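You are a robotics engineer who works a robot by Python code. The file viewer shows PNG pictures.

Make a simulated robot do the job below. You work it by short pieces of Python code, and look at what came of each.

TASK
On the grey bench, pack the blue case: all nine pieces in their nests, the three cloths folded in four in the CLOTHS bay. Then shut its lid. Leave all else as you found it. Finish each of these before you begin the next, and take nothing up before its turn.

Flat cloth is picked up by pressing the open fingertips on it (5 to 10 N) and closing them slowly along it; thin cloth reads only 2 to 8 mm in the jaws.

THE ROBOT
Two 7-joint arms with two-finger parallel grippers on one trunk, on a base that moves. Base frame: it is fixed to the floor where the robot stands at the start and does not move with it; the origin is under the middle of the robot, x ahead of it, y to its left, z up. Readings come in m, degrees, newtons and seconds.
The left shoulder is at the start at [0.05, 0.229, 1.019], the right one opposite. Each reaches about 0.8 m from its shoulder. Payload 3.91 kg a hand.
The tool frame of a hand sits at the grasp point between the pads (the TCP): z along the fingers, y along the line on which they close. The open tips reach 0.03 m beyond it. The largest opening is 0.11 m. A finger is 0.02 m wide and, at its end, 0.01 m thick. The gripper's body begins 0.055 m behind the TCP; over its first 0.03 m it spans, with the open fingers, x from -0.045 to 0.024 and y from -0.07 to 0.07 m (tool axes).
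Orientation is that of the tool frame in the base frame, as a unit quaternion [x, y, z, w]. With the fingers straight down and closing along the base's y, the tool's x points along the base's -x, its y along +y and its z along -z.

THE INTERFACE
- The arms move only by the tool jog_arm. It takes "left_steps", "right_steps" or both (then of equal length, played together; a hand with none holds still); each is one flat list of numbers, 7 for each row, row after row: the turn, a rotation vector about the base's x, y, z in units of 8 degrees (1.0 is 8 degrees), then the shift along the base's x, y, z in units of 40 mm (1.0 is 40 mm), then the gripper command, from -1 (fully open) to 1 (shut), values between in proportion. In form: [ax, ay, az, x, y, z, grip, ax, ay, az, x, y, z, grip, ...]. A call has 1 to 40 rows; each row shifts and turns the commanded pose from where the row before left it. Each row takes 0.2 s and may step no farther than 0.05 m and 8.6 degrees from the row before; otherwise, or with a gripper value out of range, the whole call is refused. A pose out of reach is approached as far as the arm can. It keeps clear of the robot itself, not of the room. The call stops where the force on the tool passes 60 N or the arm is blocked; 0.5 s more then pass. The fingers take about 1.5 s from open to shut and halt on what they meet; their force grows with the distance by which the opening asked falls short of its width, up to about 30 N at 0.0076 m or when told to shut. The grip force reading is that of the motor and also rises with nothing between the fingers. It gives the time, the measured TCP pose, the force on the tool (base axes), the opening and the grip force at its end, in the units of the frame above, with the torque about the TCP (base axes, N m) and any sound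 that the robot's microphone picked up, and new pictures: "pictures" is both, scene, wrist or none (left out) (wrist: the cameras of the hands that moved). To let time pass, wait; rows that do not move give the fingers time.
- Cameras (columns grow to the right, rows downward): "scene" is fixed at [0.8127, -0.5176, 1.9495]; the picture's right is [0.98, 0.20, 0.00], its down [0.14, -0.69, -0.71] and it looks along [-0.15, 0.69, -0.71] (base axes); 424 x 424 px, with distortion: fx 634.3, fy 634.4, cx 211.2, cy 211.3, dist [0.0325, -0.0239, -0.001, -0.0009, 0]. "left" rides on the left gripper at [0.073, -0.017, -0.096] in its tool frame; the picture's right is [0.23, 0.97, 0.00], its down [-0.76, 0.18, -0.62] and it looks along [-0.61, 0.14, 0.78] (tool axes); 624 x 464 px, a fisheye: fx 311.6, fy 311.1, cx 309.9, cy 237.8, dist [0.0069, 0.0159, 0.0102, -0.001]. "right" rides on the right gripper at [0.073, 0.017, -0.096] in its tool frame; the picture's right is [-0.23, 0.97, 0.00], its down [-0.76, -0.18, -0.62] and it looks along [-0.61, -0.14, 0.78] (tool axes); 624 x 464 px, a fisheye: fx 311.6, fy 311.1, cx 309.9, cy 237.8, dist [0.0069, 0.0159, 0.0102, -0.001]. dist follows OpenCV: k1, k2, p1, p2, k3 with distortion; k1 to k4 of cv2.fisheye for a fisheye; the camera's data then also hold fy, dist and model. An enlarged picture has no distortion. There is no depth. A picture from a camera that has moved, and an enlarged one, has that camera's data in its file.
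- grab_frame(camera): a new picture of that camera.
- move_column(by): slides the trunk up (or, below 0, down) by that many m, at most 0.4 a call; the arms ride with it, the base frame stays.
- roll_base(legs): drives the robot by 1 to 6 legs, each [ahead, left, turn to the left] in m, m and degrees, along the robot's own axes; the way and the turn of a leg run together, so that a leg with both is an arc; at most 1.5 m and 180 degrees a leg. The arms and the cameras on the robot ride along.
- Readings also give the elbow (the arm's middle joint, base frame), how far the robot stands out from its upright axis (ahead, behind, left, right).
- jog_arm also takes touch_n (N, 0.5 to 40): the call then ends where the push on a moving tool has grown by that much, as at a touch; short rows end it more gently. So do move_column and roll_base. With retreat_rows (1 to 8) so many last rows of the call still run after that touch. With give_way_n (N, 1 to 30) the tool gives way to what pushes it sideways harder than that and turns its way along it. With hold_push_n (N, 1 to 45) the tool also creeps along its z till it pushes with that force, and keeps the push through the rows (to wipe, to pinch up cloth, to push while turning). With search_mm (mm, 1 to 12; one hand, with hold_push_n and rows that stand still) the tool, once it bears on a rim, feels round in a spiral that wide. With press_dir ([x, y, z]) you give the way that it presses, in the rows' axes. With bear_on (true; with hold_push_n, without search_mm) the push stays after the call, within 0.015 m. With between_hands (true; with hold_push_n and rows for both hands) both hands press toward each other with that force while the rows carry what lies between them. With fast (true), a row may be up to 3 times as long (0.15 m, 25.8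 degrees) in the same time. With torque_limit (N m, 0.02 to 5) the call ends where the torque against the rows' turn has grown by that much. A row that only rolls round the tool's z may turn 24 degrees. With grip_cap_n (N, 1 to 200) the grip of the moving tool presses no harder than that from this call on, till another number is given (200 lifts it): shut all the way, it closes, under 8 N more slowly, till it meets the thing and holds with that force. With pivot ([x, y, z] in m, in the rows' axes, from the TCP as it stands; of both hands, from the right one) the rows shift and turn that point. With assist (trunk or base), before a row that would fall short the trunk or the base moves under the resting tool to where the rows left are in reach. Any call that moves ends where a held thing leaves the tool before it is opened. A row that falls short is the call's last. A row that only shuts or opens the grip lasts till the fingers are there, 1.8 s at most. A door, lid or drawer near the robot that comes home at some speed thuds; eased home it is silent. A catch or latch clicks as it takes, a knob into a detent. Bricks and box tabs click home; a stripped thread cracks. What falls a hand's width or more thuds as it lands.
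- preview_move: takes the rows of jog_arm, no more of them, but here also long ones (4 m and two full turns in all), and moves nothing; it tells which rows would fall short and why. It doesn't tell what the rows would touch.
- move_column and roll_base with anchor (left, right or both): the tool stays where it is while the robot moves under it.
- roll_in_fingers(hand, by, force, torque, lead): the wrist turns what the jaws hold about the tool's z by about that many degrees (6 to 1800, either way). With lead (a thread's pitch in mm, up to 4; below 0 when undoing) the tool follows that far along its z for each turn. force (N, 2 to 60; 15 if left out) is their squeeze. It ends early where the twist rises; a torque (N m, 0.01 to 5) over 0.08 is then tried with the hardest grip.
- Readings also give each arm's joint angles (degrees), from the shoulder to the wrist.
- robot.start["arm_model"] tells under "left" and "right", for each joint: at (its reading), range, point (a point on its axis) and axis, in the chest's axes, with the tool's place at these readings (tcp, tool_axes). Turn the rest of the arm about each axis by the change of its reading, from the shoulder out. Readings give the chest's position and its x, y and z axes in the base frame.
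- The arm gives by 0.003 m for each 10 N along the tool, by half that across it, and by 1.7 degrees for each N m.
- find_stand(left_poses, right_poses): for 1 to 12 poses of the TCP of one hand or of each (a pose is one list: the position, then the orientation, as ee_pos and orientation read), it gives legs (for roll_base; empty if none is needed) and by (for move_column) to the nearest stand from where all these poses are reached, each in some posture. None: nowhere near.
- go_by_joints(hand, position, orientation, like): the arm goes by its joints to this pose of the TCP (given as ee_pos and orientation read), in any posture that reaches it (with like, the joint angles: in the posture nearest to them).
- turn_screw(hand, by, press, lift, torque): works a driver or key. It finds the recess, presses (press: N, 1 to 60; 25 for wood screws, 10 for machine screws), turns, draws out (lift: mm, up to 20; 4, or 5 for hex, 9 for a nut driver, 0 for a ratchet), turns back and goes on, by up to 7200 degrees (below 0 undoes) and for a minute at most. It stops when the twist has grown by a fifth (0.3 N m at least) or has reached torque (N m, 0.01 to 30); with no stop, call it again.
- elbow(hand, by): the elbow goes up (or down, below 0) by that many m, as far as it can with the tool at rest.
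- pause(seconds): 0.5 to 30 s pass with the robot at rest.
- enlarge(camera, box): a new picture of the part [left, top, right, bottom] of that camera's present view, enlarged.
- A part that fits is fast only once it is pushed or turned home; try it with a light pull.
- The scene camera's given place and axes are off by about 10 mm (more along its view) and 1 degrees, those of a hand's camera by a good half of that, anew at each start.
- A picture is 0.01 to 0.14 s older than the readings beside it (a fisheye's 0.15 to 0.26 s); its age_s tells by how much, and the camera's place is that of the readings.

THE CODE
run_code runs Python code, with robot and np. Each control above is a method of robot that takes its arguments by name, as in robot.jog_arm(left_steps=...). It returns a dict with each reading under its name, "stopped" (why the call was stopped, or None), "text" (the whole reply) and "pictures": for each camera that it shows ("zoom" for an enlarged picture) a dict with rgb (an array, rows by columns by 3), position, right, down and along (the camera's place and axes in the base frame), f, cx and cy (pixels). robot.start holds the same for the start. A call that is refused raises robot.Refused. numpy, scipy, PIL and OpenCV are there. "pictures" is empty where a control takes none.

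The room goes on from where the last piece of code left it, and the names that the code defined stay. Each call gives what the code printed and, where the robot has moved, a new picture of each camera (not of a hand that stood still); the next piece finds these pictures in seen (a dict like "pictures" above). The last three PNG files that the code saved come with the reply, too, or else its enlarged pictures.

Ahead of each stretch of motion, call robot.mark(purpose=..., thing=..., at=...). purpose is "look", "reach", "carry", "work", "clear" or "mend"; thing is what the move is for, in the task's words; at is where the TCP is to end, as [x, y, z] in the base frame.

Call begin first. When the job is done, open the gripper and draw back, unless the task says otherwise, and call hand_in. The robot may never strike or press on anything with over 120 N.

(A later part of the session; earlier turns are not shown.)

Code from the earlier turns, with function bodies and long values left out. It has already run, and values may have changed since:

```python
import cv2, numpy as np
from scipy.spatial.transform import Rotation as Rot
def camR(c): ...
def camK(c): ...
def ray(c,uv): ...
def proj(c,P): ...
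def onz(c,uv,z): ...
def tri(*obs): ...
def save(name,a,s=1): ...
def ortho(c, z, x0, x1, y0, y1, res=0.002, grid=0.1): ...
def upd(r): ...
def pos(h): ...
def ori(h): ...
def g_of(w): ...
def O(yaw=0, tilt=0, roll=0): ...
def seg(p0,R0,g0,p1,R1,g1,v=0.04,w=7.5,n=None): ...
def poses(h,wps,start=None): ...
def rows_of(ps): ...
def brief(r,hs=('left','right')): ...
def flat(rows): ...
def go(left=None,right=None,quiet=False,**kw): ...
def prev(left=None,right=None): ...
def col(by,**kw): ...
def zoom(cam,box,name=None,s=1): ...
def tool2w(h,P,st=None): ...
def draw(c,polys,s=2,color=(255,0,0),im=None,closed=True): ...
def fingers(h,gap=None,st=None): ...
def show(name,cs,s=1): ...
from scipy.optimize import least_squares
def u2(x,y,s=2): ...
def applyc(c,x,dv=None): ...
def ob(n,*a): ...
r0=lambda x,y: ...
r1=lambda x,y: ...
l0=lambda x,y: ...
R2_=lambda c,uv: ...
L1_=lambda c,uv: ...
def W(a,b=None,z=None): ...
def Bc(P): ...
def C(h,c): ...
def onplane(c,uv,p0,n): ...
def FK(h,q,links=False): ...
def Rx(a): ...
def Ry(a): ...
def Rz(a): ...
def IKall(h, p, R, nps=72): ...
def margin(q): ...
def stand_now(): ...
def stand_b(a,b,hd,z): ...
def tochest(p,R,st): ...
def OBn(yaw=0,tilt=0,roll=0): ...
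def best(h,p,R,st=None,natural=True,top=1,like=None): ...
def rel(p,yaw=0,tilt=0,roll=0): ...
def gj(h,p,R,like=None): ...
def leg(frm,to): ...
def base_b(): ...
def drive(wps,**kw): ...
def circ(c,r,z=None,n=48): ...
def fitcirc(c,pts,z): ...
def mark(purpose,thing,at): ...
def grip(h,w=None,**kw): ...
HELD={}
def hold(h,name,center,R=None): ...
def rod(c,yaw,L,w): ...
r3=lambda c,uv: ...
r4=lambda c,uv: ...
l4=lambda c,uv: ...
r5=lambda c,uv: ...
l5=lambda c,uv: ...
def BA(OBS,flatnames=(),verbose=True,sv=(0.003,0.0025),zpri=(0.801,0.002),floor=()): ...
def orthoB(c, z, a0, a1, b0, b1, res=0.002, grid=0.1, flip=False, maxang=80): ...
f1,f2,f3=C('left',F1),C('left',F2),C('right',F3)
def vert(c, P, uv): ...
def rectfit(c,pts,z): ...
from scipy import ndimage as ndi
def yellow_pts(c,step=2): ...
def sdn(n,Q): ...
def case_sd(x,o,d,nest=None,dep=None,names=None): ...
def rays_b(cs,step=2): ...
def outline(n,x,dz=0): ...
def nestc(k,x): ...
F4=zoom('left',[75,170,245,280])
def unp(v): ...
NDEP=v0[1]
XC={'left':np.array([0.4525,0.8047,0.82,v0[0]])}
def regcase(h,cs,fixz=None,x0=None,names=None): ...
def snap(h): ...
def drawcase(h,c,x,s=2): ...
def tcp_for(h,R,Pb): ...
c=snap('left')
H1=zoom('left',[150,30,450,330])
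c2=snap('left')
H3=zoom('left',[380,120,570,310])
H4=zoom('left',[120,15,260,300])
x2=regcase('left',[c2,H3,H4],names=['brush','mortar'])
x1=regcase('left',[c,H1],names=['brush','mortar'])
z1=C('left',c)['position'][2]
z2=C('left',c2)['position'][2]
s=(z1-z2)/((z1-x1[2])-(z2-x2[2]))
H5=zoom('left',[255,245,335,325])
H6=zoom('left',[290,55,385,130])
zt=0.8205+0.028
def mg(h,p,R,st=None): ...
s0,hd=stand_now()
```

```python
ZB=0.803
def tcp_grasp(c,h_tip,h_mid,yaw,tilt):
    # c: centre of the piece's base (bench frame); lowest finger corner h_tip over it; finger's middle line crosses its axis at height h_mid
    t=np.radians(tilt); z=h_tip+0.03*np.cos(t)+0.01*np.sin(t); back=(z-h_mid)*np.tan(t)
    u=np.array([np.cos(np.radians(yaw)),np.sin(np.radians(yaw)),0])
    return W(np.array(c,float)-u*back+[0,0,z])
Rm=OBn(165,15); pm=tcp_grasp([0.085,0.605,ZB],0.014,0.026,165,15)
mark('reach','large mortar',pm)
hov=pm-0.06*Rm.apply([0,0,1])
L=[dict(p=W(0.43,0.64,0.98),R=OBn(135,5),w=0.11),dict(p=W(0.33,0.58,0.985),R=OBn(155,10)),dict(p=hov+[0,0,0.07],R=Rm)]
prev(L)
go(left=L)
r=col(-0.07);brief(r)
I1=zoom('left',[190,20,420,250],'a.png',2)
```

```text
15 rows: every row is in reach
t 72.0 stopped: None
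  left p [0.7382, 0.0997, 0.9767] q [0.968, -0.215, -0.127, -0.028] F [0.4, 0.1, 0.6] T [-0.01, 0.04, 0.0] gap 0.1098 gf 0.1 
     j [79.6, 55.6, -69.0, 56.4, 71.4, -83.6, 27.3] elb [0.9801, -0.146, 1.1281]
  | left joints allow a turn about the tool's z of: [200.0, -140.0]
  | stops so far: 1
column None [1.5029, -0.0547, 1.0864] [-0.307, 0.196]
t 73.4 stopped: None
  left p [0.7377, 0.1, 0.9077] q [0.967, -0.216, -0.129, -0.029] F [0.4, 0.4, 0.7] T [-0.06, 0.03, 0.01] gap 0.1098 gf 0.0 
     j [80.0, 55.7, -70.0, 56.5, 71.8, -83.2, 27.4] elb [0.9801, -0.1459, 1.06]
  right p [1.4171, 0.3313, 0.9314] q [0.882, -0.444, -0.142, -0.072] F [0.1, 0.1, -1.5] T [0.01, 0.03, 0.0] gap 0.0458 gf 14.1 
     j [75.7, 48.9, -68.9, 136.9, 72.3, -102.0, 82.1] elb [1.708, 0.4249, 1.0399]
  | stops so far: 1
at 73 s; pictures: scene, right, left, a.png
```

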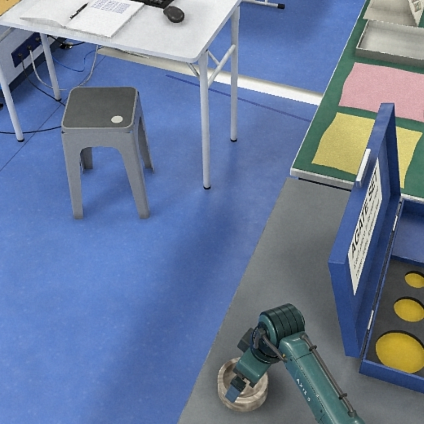

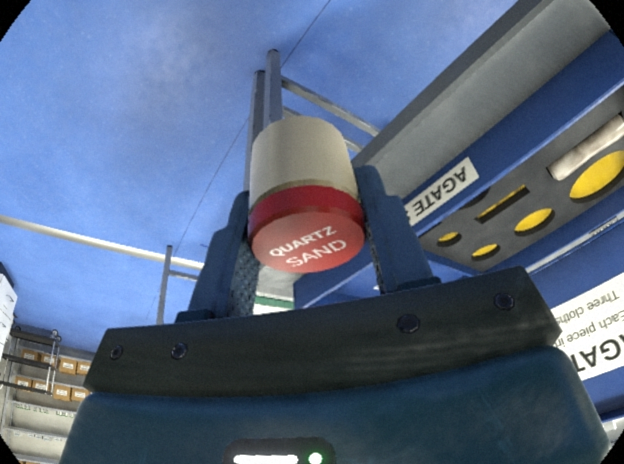

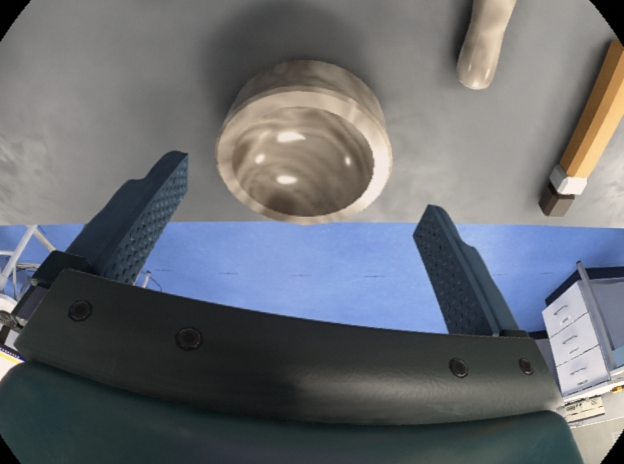

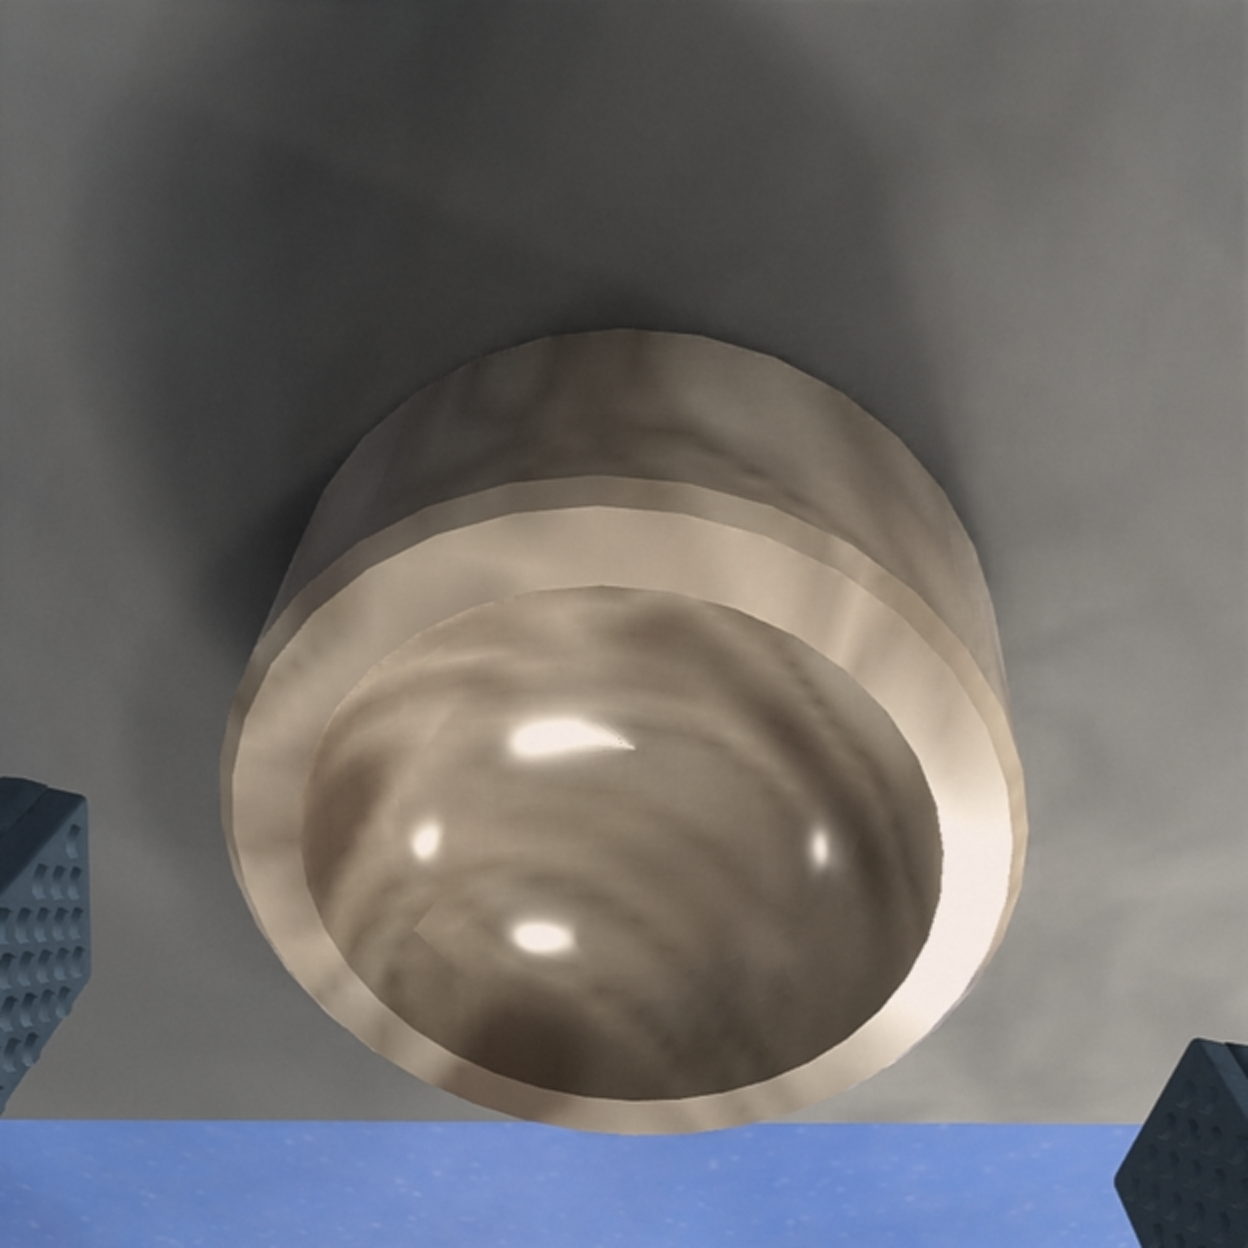

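```python
def cylfit(h,c,rings,x0,fix):
    # rings: list of (points, radius name, height name); params dict x0 with a,b,z + named radii/heights; fix: names held
    c=C(h,c); names=[k for k in x0 if k not in fix]
    def res(v):
        p=dict(x0);p.update(zip(names,v));r=[]
        for pts,rn,hn in rings:
            z=p['z']+(p[hn] if hn else 0);P=np.atleast_2d(Bc(onz(c,pts,z)))
            r+=list(np.hypot(P[:,0]-p['a'],P[:,1]-p['b'])-p[rn])
        return np.array(r)
    s=least_squares(res,[x0[k] for k in names],x_scale=0.001);p=dict(x0);p.update(zip(names,s.x))
    print({k:round(float(v),4) for k,v in p.items()},'rms',np.sqrt(np.mean(s.fun**2)).round(5));return p
U=lambda L:[u2(*p) for p in L]
rings=[(U([(325,487),(363,437),(417,392),(480,357),(552,336),(625,328),(700,336),(775,357),(843,393),(900,438),(945,492),(975,548)]),'r',None),
(U([(303,835),(325,730),(400,648),(490,602),(600,585),(720,603),(830,660),(910,750),(943,860),(915,965),(830,1055),(730,1093),(640,1101),(520,1083),(400,1015),(325,925)]),'ri','h'),
(U([(233,790),(272,668),(365,570),(445,532),(597,506),(760,533),(905,625),(1005,775),(1010,870),(975,980),(870,1075),(750,1125),(650,1135),(540,1122),(400,1062),(280,960)]),'rt','h')]
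for zb in(0.800,0.803,0.806): pmf=cylfit('left',I1,rings,dict(a=0.085,b=0.6,z=zb,r=0.05,ri=0.04,rt=0.048,h=0.036),['z'])
pmf=cylfit('left',I1,rings,dict(a=0.085,b=0.6,z=zb,r=0.0497,ri=0.04,rt=0.048,h=0.036),['r'])
S8=seen['left']
c=C('left',S8);print('small pestle far end',Bc(onz(c,(475,84),ZB+0.01)),'brush',Bc(onz(c,[(553,212),(568,182),(618,50)],ZB+0.015)))
```

```text
{'a': 0.0788, 'b': 0.6084, 'z': 0.8, 'r': 0.0521, 'ri': 0.0415, 'rt': 0.0499, 'h': 0.0382} rms 0.00027
{'a': 0.0807, 'b': 0.6081, 'z': 0.803, 'r': 0.0512, 'ri': 0.0408, 'rt': 0.049, 'h': 0.0376} rms 0.00026
{'a': 0.0827, 'b': 0.6077, 'z': 0.806, 'r': 0.0503, 'ri': 0.0401, 'rt': 0.0482, 'h': 0.0369} rms 0.00026
{'a': 0.0842, 'b': 0.6075, 'z': 0.8085, 'r': 0.0497, 'ri': 0.0396, 'rt': 0.0475, 'h': 0.0362} rms 0.00025
small pestle far end [0.1276 0.5102 0.813 ] brush [[0.0313 0.4021 0.818 ]
 [0.0658 0.4078 0.818 ]
 [0.1695 0.4267 0.818 ]]
at 73 s; pictures: none, as the robot has not moved
```

```python
cm=np.array([0.0836,0.6076,0.8075]); pm=tcp_grasp(cm,0.015,0.026,165,15)
mark('reach','large mortar',pm)
r=go(left=[dict(p=pm-0.035*Rm.apply([0,0,1]),R=Rm,v=0.025),dict(p=pm,v=0.018)])
I2=zoom('left',[170,50,470,350]);
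save('a.png',draw(C('left',I2),[W(circ(cm,0.05)),W(circ(cm+[0,0,0.0364],0.0478)),W(circ(cm+[0,0,0.0364],0.0398))],2))
```

```text
t 74.4 stopped: None
  left p [0.7237, 0.1097, 0.8525] q [0.969, -0.211, -0.128, -0.028] F [0.1, 0.0, 0.6] T [0.0, 0.0, 0.0] gap 0.1098 gf 0.1 
     j [75.4, 50.6, -69.7, 46.9, 71.1, -76.3, 24.2] elb [0.984, -0.1211, 1.04]
  | left joints allow a turn about the tool's z of: [190.0, -150.0]
  | stops so far: 1
at 74 s; pictures: scene, left, a.png
```

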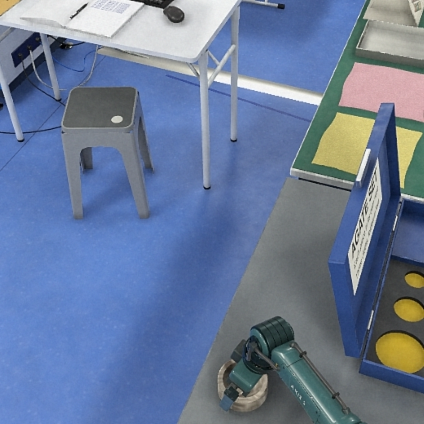

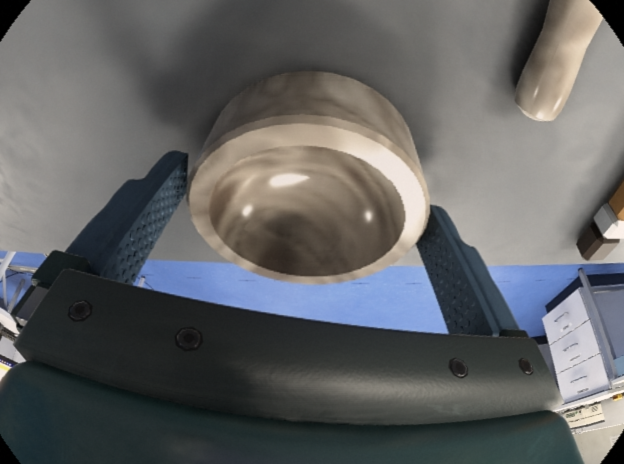

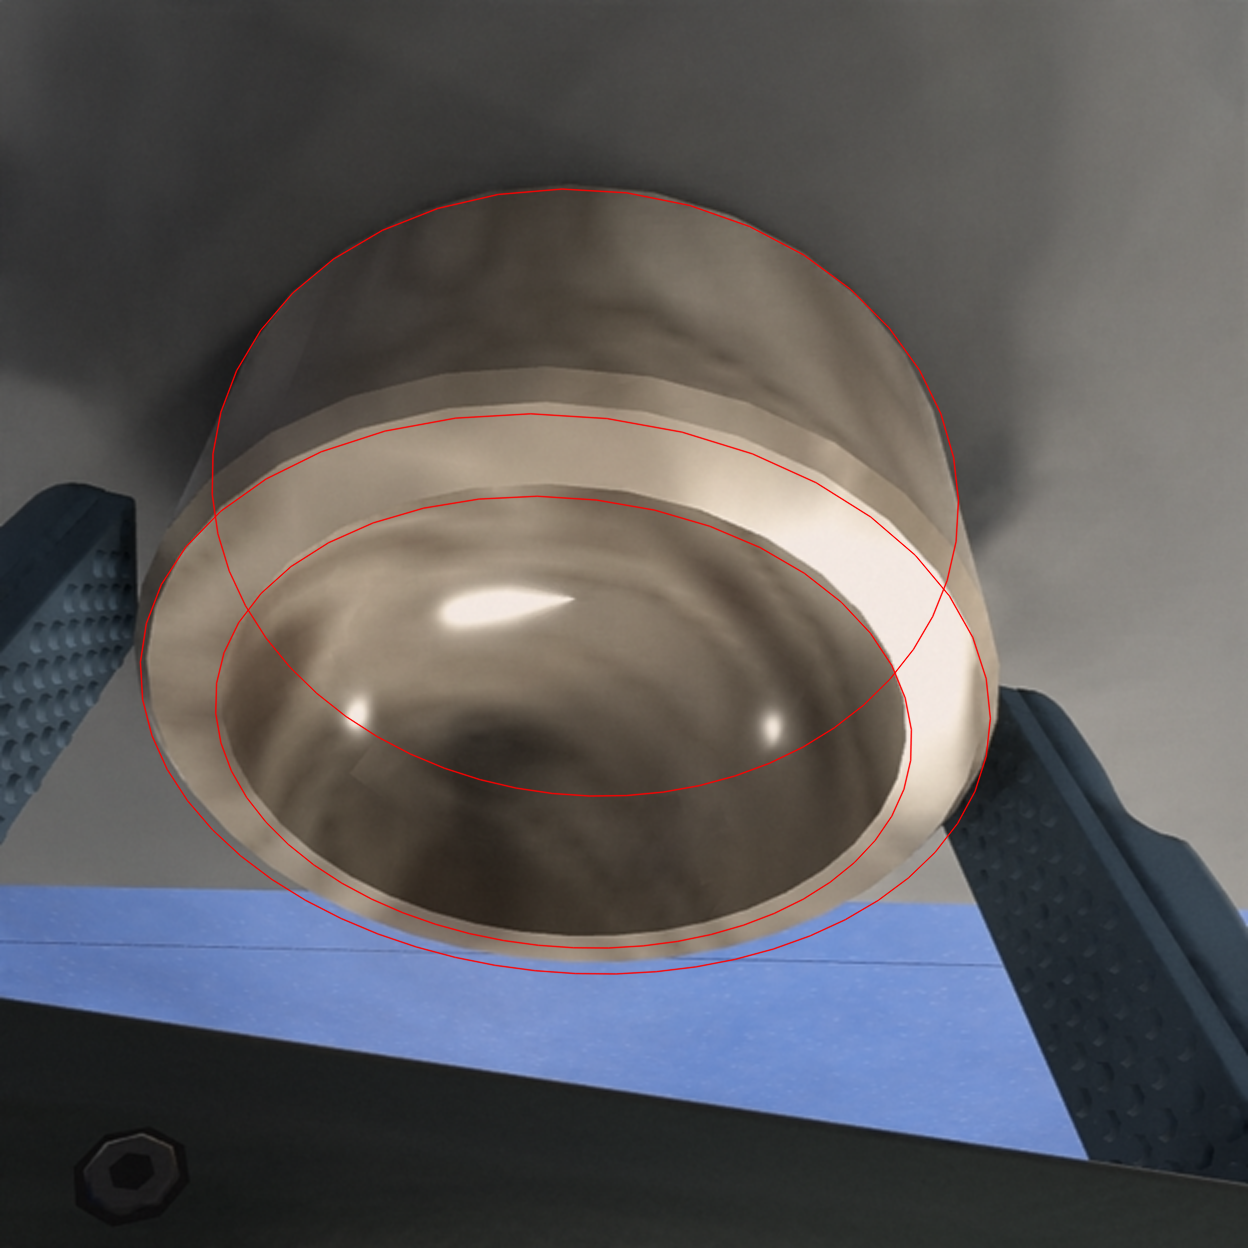

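```python
ringsM=[(U([(237,370),(290,297),(380,232),(495,191),(570,185),(652,192),(735,217),(808,255),(872,310),(933,405)]),'r',None),
(U([(223,700),(262,598),(355,523),(450,493),(540,484),(650,496),(770,545),(865,625),(906,735),(870,830),(780,895),(680,929),(590,935),(470,918),(340,862),(250,780)]),'ri','h'),
(U([(148,655),(190,540),(280,467),(370,424),(545,402),(648,412),(830,485),(945,590),(972,700),(880,885),(750,940),(600,962),(450,945),(300,882),(190,780)]),'rt','h')]
for zb in(0.803,0.806,0.809): cylfit('left',I2,ringsM,dict(a=0.085,b=0.6,z=zb,r=0.05,ri=0.04,rt=0.048,h=0.036),['z'])
mark('reach','large mortar',pm)
grip('left',grip_cap_n=200)
I3=zoom('left',[170,50,470,350])
mark('carry','large mortar',pm+[0,0,0.05])
r=go(left=[dict(d=[0.005,0,0.05],v=0.02)])
I4=zoom('left',[170,50,470,350]); show('a.png',[I3,I4])
```

```text
{'a': 0.0813, 'b': 0.6079, 'z': 0.803, 'r': 0.0508, 'ri': 0.0403, 'rt': 0.0486, 'h': 0.037} rms 0.00033
{'a': 0.0838, 'b': 0.6076, 'z': 0.806, 'r': 0.0495, 'ri': 0.0393, 'rt': 0.0473, 'h': 0.0361} rms 0.00032
{'a': 0.0863, 'b': 0.6073, 'z': 0.809, 'r': 0.0482, 'ri': 0.0382, 'rt': 0.0461, 'h': 0.0351} rms 0.00031
t 75.5 stopped: None
  left p [0.7239, 0.1098, 0.8526] q [0.968, -0.212, -0.128, -0.028] F [1.6, 0.8, 0.4] T [-0.05, 0.23, -0.02] gap 0.0996 gf 30.3 
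     j [75.4, 50.6, -69.7, 47.0, 71.1, -76.3, 24.2] elb [0.9829, -0.121, 1.04]
  | left joints allow a turn about the tool's z of: [190.0, -150.0]
  | stops so far: 1
t 76.6 stopped: None
  left p [0.728, 0.1096, 0.9026] q [0.968, -0.212, -0.128, -0.028] F [0.1, 0.3, -4.3] T [-0.05, -0.02, 0.0] gap 0.0996 gf 29.5 
     j [79.9, 52.1, -68.3, 50.5, 70.1, -82.9, 25.2] elb [0.981, -0.127, 1.0582]
  | left joints allow a turn about the tool's z of: [190.0, -150.0]
  | stops so far: 1
at 77 s; pictures: scene, left, a.png
```

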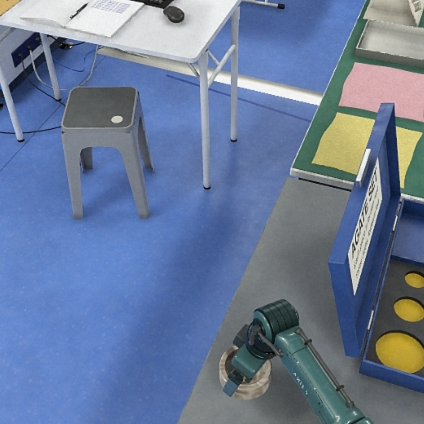

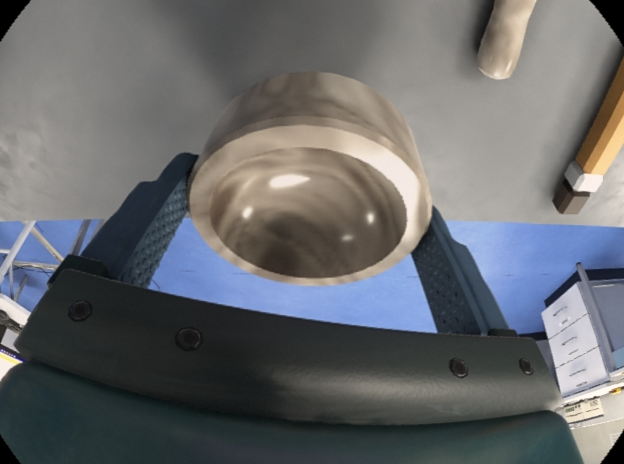

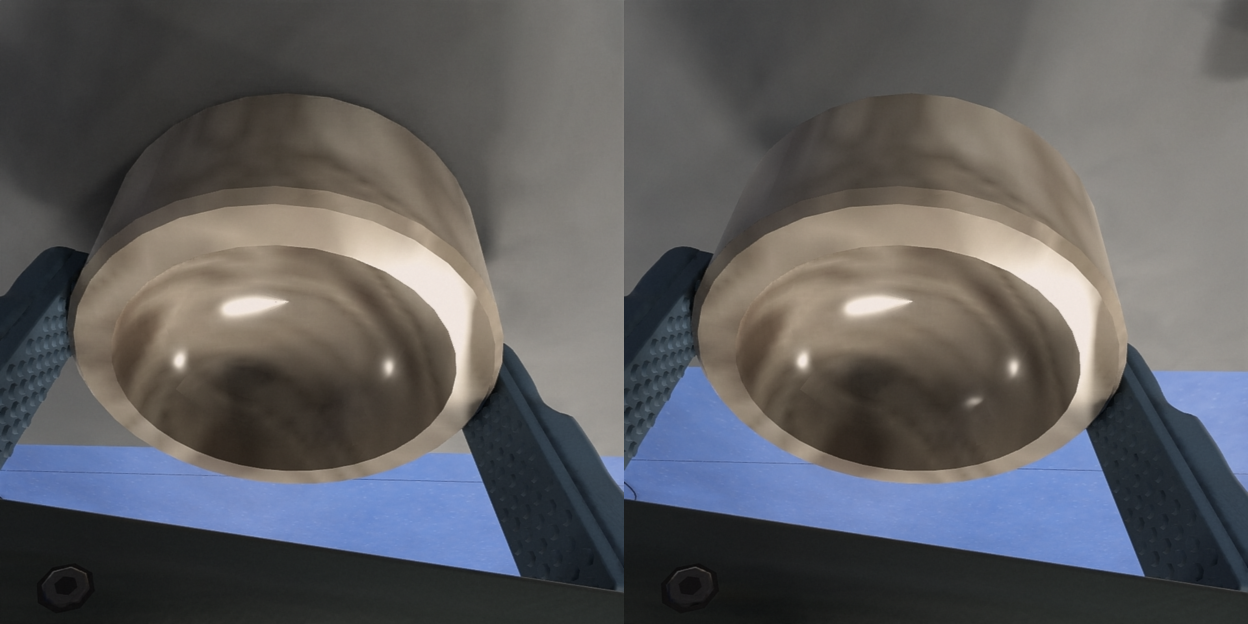

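```python
P=pos('left'); Pb=Bc(P)
rg=[([(135,165),(160,135),(205,107),(250,96),(290,93),(330,98),(372,112),(407,130),(437,157),(466,203)],'r',None),
([(112,352),(130,303),(178,266),(225,251),(270,246),(330,252),(388,277),(436,317),(456,370),(438,418),(392,451),(340,467),(297,471),(235,462),(172,434),(126,393)],'ri','h')]
f=cylfit('left',I4,rg,dict(a=Pb[0],b=Pb[1],z=Pb[2]-0.047,r=0.05,ri=0.0397,h=0.0365),['r'])
hold('left','large mortar',W(f['a'],f['b'],f['z']))
x=XC['left']; Rn=OBn(142,15); n=nestc('mortar',x)
pt=tcp_for('left',Rn,n+[0,0,-NDEP]);print(Bc(pt))
mark('carry','large mortar',pt)
L=[dict(p=W(0.16,0.60,0.945),v=0.035),dict(p=W(0.33,0.61,0.945),R=OBn(155,15),v=0.035),dict(p=W(0.385,0.68,0.94),R=OBn(147,15),v=0.035),dict(p=pt+[0.004,0,0.065],R=Rn,v=0.03),dict(p=pt+[0,0,0.045],v=0.015)]
prev(L);go(left=L)
c=snap('left');x=regcase('left',[c]);save('a.png',drawcase('left',c,x))
```

```text
{'a': 0.0863, 'b': 0.6078, 'z': 0.8536, 'r': 0.05, 'ri': 0.0399, 'h': 0.0384} rms 0.00032
[0.0056 0.0009 0.0492]
[0.3631 0.7949 0.8601]
17 rows: every row is in reach
t 80.3 stopped: None
  left p [1.0254, 0.2494, 0.9054] q [0.906, -0.403, -0.117, -0.052] F [0.5, 0.2, -4.4] T [-0.06, 0.03, 0.02] gap 0.0996 gf 29.8 
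     j [78.4, 42.3, -73.4, 97.7, 69.9, -91.9, 57.7] elb [0.991, -0.0759, 1.0421]
  | left joints allow a turn about the tool's z of: [230.0, -130.0]
  | stops so far: 1
case left [0.4556 0.804  0.8182 0.9856] n 412 inl 0.52 med 0.00046
at 80 s; pictures: scene, left, a.png
```

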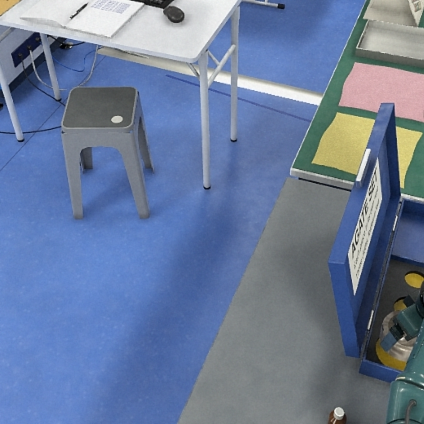

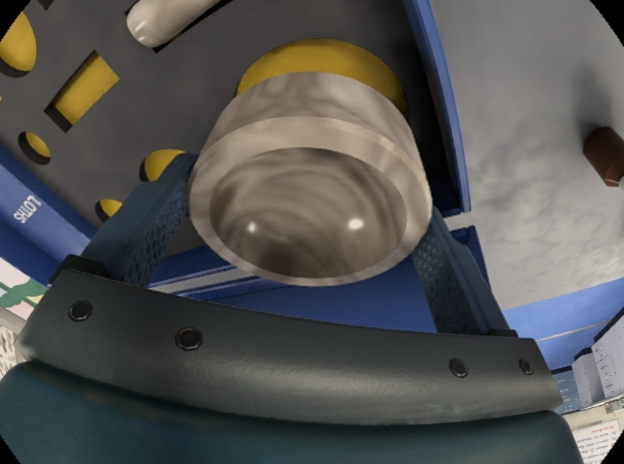

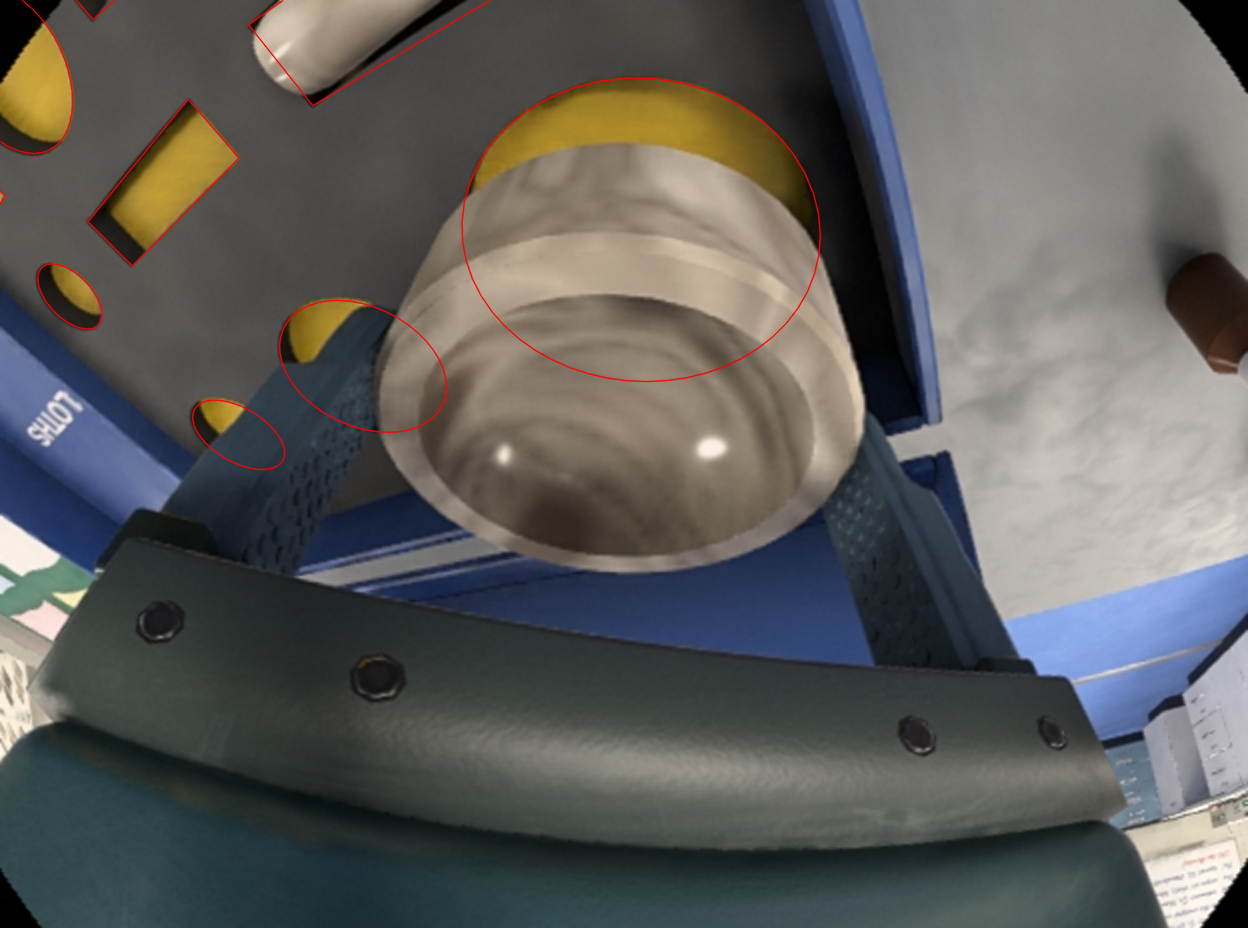

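```python
def edgefit(c,modelf,v0,search=(10,5,3),xs=None,prior=None,sig=1.0):
    # modelf(v) -> list of polylines (world) that should lie on picture edges
    g=cv2.GaussianBlur(c['rgb'].astype(np.float32),(0,0),sig); v=np.array(v0,float); xs=np.full(len(v),0.001) if xs is None else np.array(xs)
    for rad in search:
        UV=[proj(c,P) for P in modelf(v)]; N=[]
        for uv in UV:
            t=np.gradient(uv,axis=0);t/=np.linalg.norm(t,axis=1)[:,None];N.append(np.stack([-t[:,1],t[:,0]],1))
        uv=np.vstack(UV);N=np.vstack(N);ts=np.arange(-rad,rad+0.01,0.25)
        S=np.stack([ndi.map_coordinates(g[...,k],[uv[:,1,None]+N[:,1,None]*ts,uv[:,0,None]+N[:,0,None]*ts],order=1,mode='nearest') for k in range(3)],-1)
        G=np.linalg.norm(np.gradient(S,axis=1),axis=2); i=G.argmax(1); ok=(i>0)&(i<len(ts)-1)&(G.max(1)>0.25)&(uv.min(1)>2)&(uv[:,0]<g.shape[1]-3)&(uv[:,1]<g.shape[0]-3)
        tg=uv+N*ts[i][:,None]
        def res(w):
            r=(((proj(c,np.vstack(modelf(w)))-tg)*N).sum(1))[ok]
            return r if prior is None else np.r_[r,(w-v0)/prior]
        s=least_squares(res,v,loss='cauchy',f_scale=max(0.7,rad/5),x_scale=xs);v=s.x
    print('edgefit',v,'ok',ok.sum(),'/',len(ok),'med px',np.median(np.abs(s.fun)).round(2));return v
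def arc(r,z,a0,a1,n=40):
    t=np.radians(np.linspace(a0,a1,n));return np.stack([r*np.cos(t),r*np.sin(t),np.full(n,z)],1)
def place(P,v,yaw=0): 
    return W(Rot.from_euler('xy',v[3:5],degrees=True).apply(P@Rz(np.radians(yaw)).T)+v[:3]) if len(v)>=5 else W(P@Rz(np.radians(yaw)).T+v[:3])
def camdir(c,p): 
    d=Bc(c['position'])-p; return np.degrees(np.arctan2(d[1],d[0]))
# shape from the view where it stood on the bench
c=C('left',I2);cd=camdir(c,cm)
def mshape(v): return [place(arc(0.0499,0,-55,55),v[:3],cd),place(arc(v[3],v[4],0,360,80),v[:3],cd),place(arc(v[5],v[4],-70,70),v[:3],cd),place(arc(v[5],v[4],130,230),v[:3],cd)]
vs=edgefit(c,mshape,[0.083,0.6077,0.805,0.0396,0.0364,0.0477],search=(5,3,2))
I5=zoom('left',[170,50,470,350]);c=C('left',I5)
b0=Bc(pos('left')+ori('left').apply(HELD['left']['off']));cd=camdir(c,b0)
def mm(v): return [place(arc(0.0499,0,-55,55),v,cd),place(arc(vs[3],vs[4],0,360,80),v,cd),place(arc(vs[5],vs[4],-70,70),v,cd),place(arc(vs[5],vs[4],130,230),v,cd)]
v=edgefit(c,mm,np.r_[b0,0,0],search=(7,4,2),xs=[.001,.001,.001,1,1]);print(b0)
I6=zoom('left',[225,25,420,130]);I7=zoom('left',[15,40,190,225])
x=regcase('left',[I6,I7]);print('nest',nestc('mortar',x))
show('a.png',[draw(c,mm(v),1),drawcase('left',I6,x,1)])
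```

```text
edgefit [0.0826 0.6079 0.8041 0.04   0.0371 0.048 ] ok 191 / 200 med px 0.51
edgefit [ 0.3581  0.7988  0.8582  0.0882 -0.5145] ok 195 / 200 med px 0.25
[0.3568 0.7988 0.8564]
case left [0.4554 0.8039 0.8182 1.0408] n 1162 inl 0.58 med 0.00029
nest [0.3569 0.7969 0.8182]
at 80 s; pictures: a.png
```

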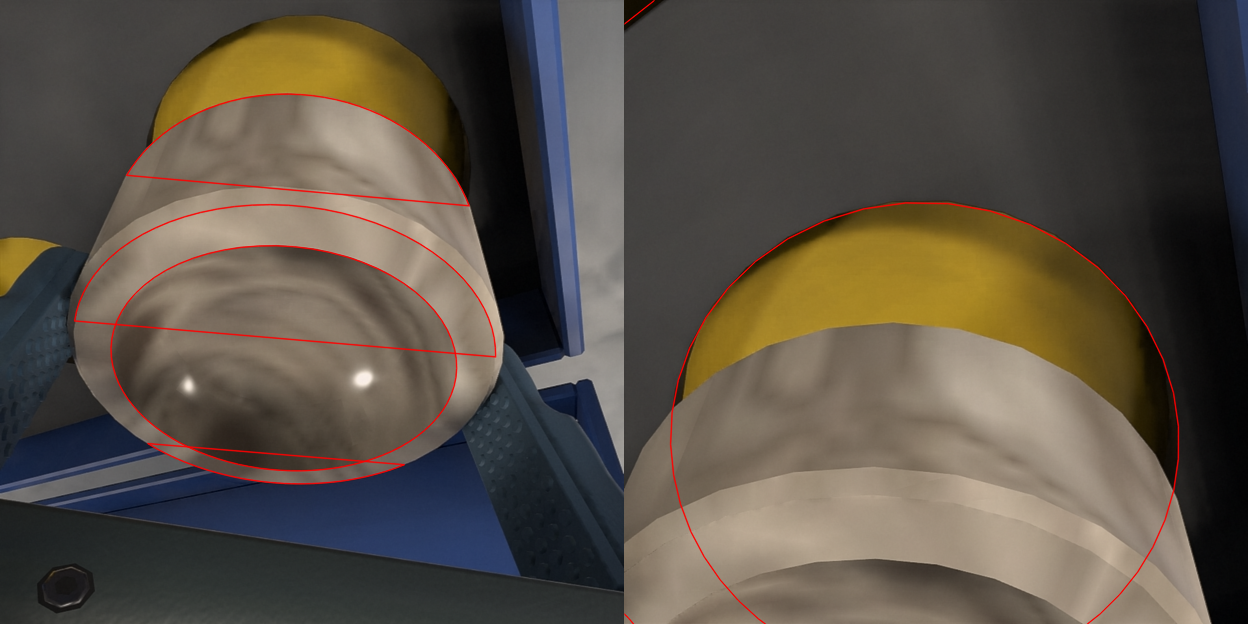

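```python
hold('left','large mortar',W(v[:3]))
c6=C('left',I6);n0=nestc('mortar',x);cd=camdir(c6,n0)
for zf in(0.818,0.821,0.824):
    w=edgefit(c6,lambda w:[place(arc(w[2],0,-68,68,70),[w[0],w[1],zf],cd)],[n0[0]+(zf-0.818)*0.5,n0[1]-(zf-0.818)*0.4,0.0518],search=(8,5,3))
```

```text
[0.0061 0.0001 0.0472]
edgefit [0.3571 0.7969 0.0518] ok 68 / 70 med px 0.39
edgefit [0.3587 0.7961 0.0509] ok 68 / 70 med px 0.4
edgefit [0.3607 0.7933 0.0501] ok 31 / 70 med px 0.68
at 80 s; pictures: none, as the robot has not moved
```

```python
pt=tcp_for('left',Rn,[0.3577,0.7966,0.8085])
mark('carry','large mortar',pt)
r=go(left=[dict(p=pt+[0,0,0.022],R=Rn,v=0.02),dict(p=pt-[0,0,0.002],v=0.008)],touch_n=4)
print('base of piece',Bc(pos('left')+ori('left').apply(HELD['left']['off'])))
I8=zoom('left',[170,50,470,350],'a.png')
```

```text
t 83.0 stopped: stopped in row 5 (left hand): the force on the tool changed by as much as was asked; the commanded pose now lies on the row's line, as far along as the tool got
  left p [1.0247, 0.2472, 0.8612] q [0.906, -0.403, -0.118, -0.054] F [0.8, 0.2, -3.9] T [-0.05, 0.04, 0.01] gap 0.0996 gf 29.6 
     j [73.5, 43.0, -74.9, 97.9, 65.9, -87.1, 58.0] elb [0.993, -0.083, 1.0218]
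  | left joints allow a turn about the tool's z of: [230.0, -140.0]
  | stops so far: 1
  | stopped in row 5 (left hand): the force on the tool changed by as much as was asked; the commanded pose now lies on the row's line, as far along as the tool got
base of piece [0.3577 0.7967 0.814 ]
at 83 s; pictures: scene, left, a.png
```

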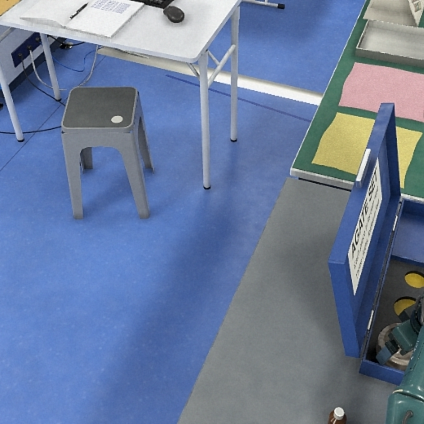

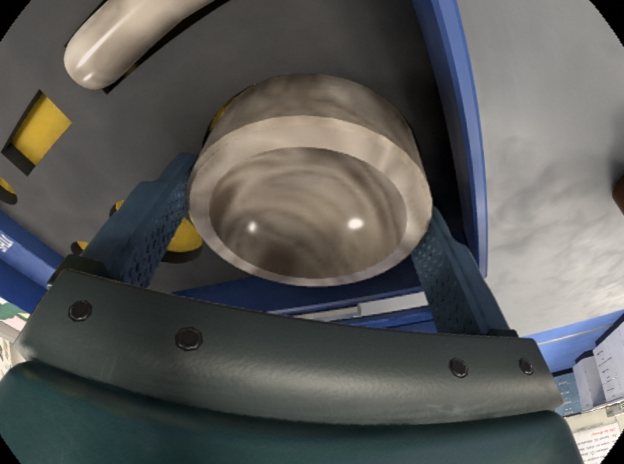

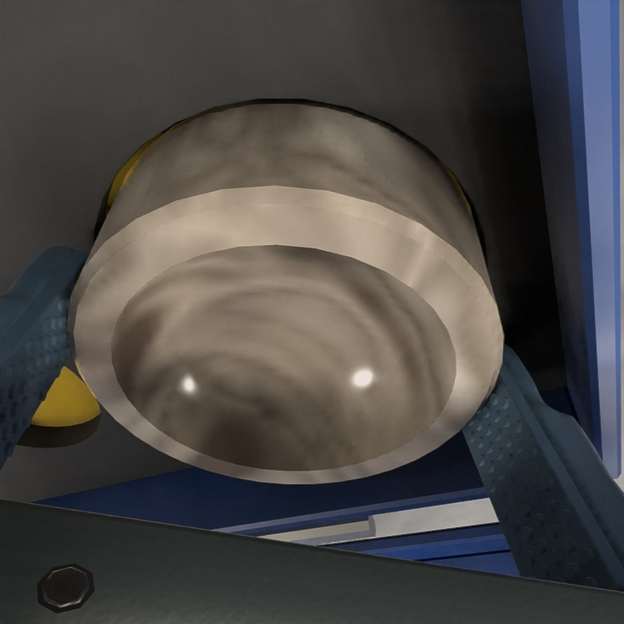

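```python
I9=zoom('left',[195,60,445,190],'a.png',2)
c8=C('left',I8)
for zf in(0.818,0.821,0.824):
    print(zf,fitcirc(c8,[(95,225),(103,190),(120,163),(150,138),(185,118),(220,105),(262,99),(300,99),(340,107),(385,123),(420,143),(450,172),(472,205),(483,240)],zf))
x=regcase('left',[snap('left')],names=['spestle','smortar'],x0=x)
```

```text
0.818 (array([0.3553, 0.7988]), np.float64(0.0532), np.float64(0.0002))
0.821 (array([0.3577, 0.7975]), np.float64(0.0517), np.float64(0.0002))
0.824 (array([0.36  , 0.7961]), np.float64(0.0503), np.float64(0.0002))
case left [0.4556 0.8062 0.8191 1.126 ] n 118 inl 0.78 med 0.00016
at 83 s; pictures: a.png
```

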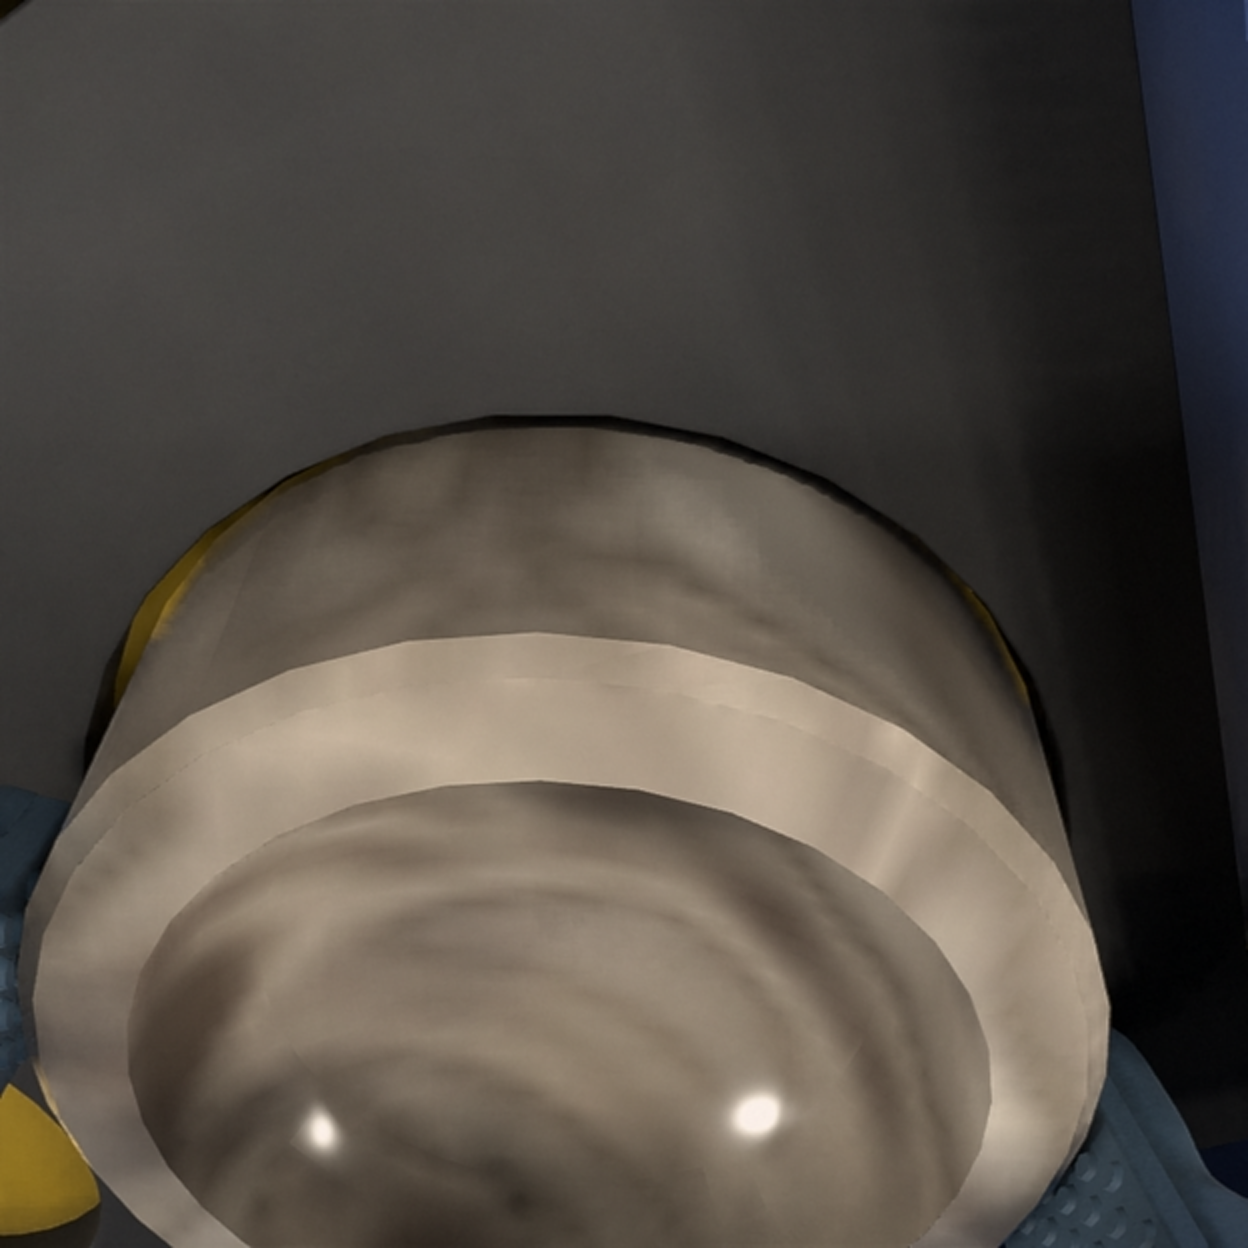

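```python
mark('clear','large mortar',pos('left')+[0.005,0,0.07])
r=go(left=[dict(w=0.1055,n=1),dict(n=1),dict(d=[0.002,0,0.04],v=0.02),dict(d=[0.004,0,0.035],v=0.035)])
J1=zoom('left',[200,5,430,235]);c=C('left',J1);b0=np.array([0.3577,0.797,0.813]);cd=camdir(c,b0)
def mm2(v): return [place(arc(vs[3],vs[4],0,360,80),v,cd),place(arc(vs[5],vs[4],-70,70),v,cd),place(arc(vs[5],vs[4],130,230),v,cd)]
v=edgefit(c,mm2,np.r_[b0,0,0],search=(7,4,2),xs=[.001,.001,.001,1,1])
x=regcase('left',[snap('left')],names=['spestle','smortar','brown','sieve','brush','jar'],x0=x)
save('a.png',draw(c,mm2(v),1,closed=False))
```

```text
t 85.0 stopped: None
  left p [1.0309, 0.2469, 0.9369] q [0.908, -0.399, -0.119, -0.054] F [0.0, 0.3, 0.4] T [-0.05, 0.0, 0.02] gap 0.1055 gf 0.0 
     j [80.1, 41.9, -70.3, 98.8, 71.6, -96.2, 58.7] elb [0.9911, -0.073, 1.05]
  | left joints allow a turn about the tool's z of: [230.0, -120.0]
  | stops so far: 1
edgefit [0.3566 0.7963 0.8139 0.3758 0.3603] ok 156 / 160 med px 0.23
case left [0.4564 0.805  0.8191 1.37  ] n 277 inl 0.73 med 0.00022
at 85 s; pictures: scene, left, a.png
```

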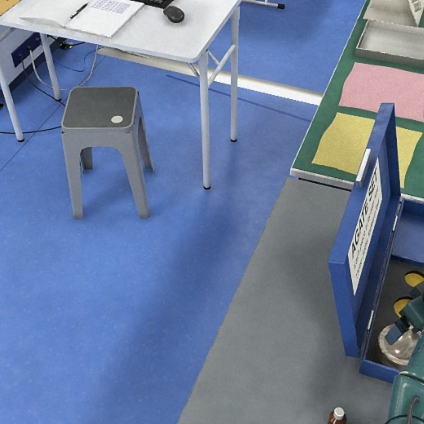

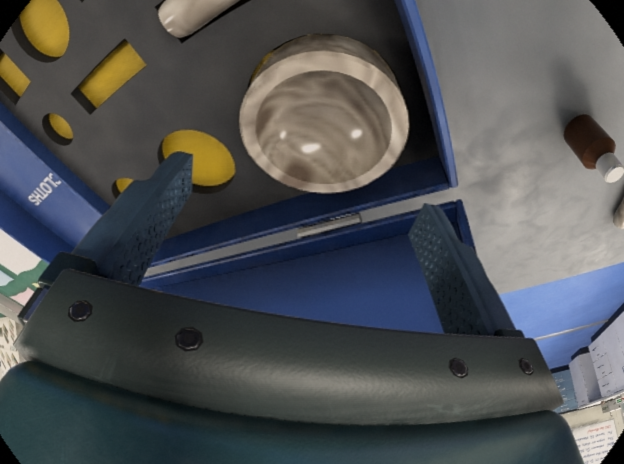

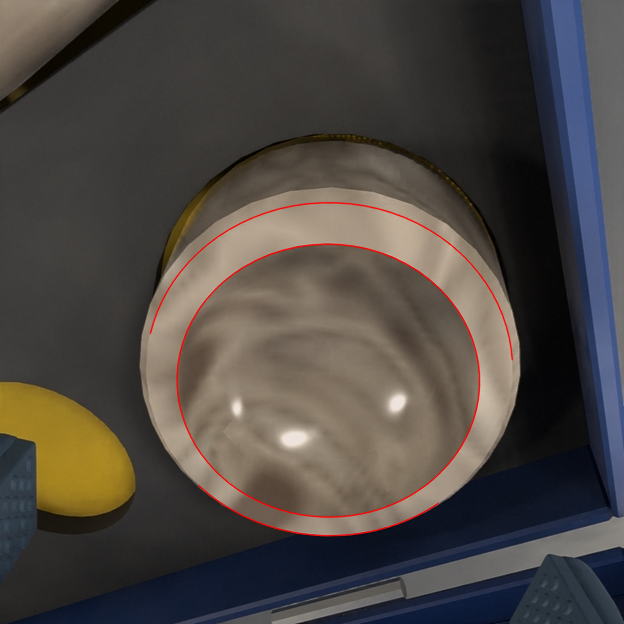

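```python
XC['left']=np.array([0.4558,0.8052,0.8205,1.0])
J2=zoom('left',[555,105,624,190],'a.png',2)
```

```text
at 85 s; pictures: a.png
```

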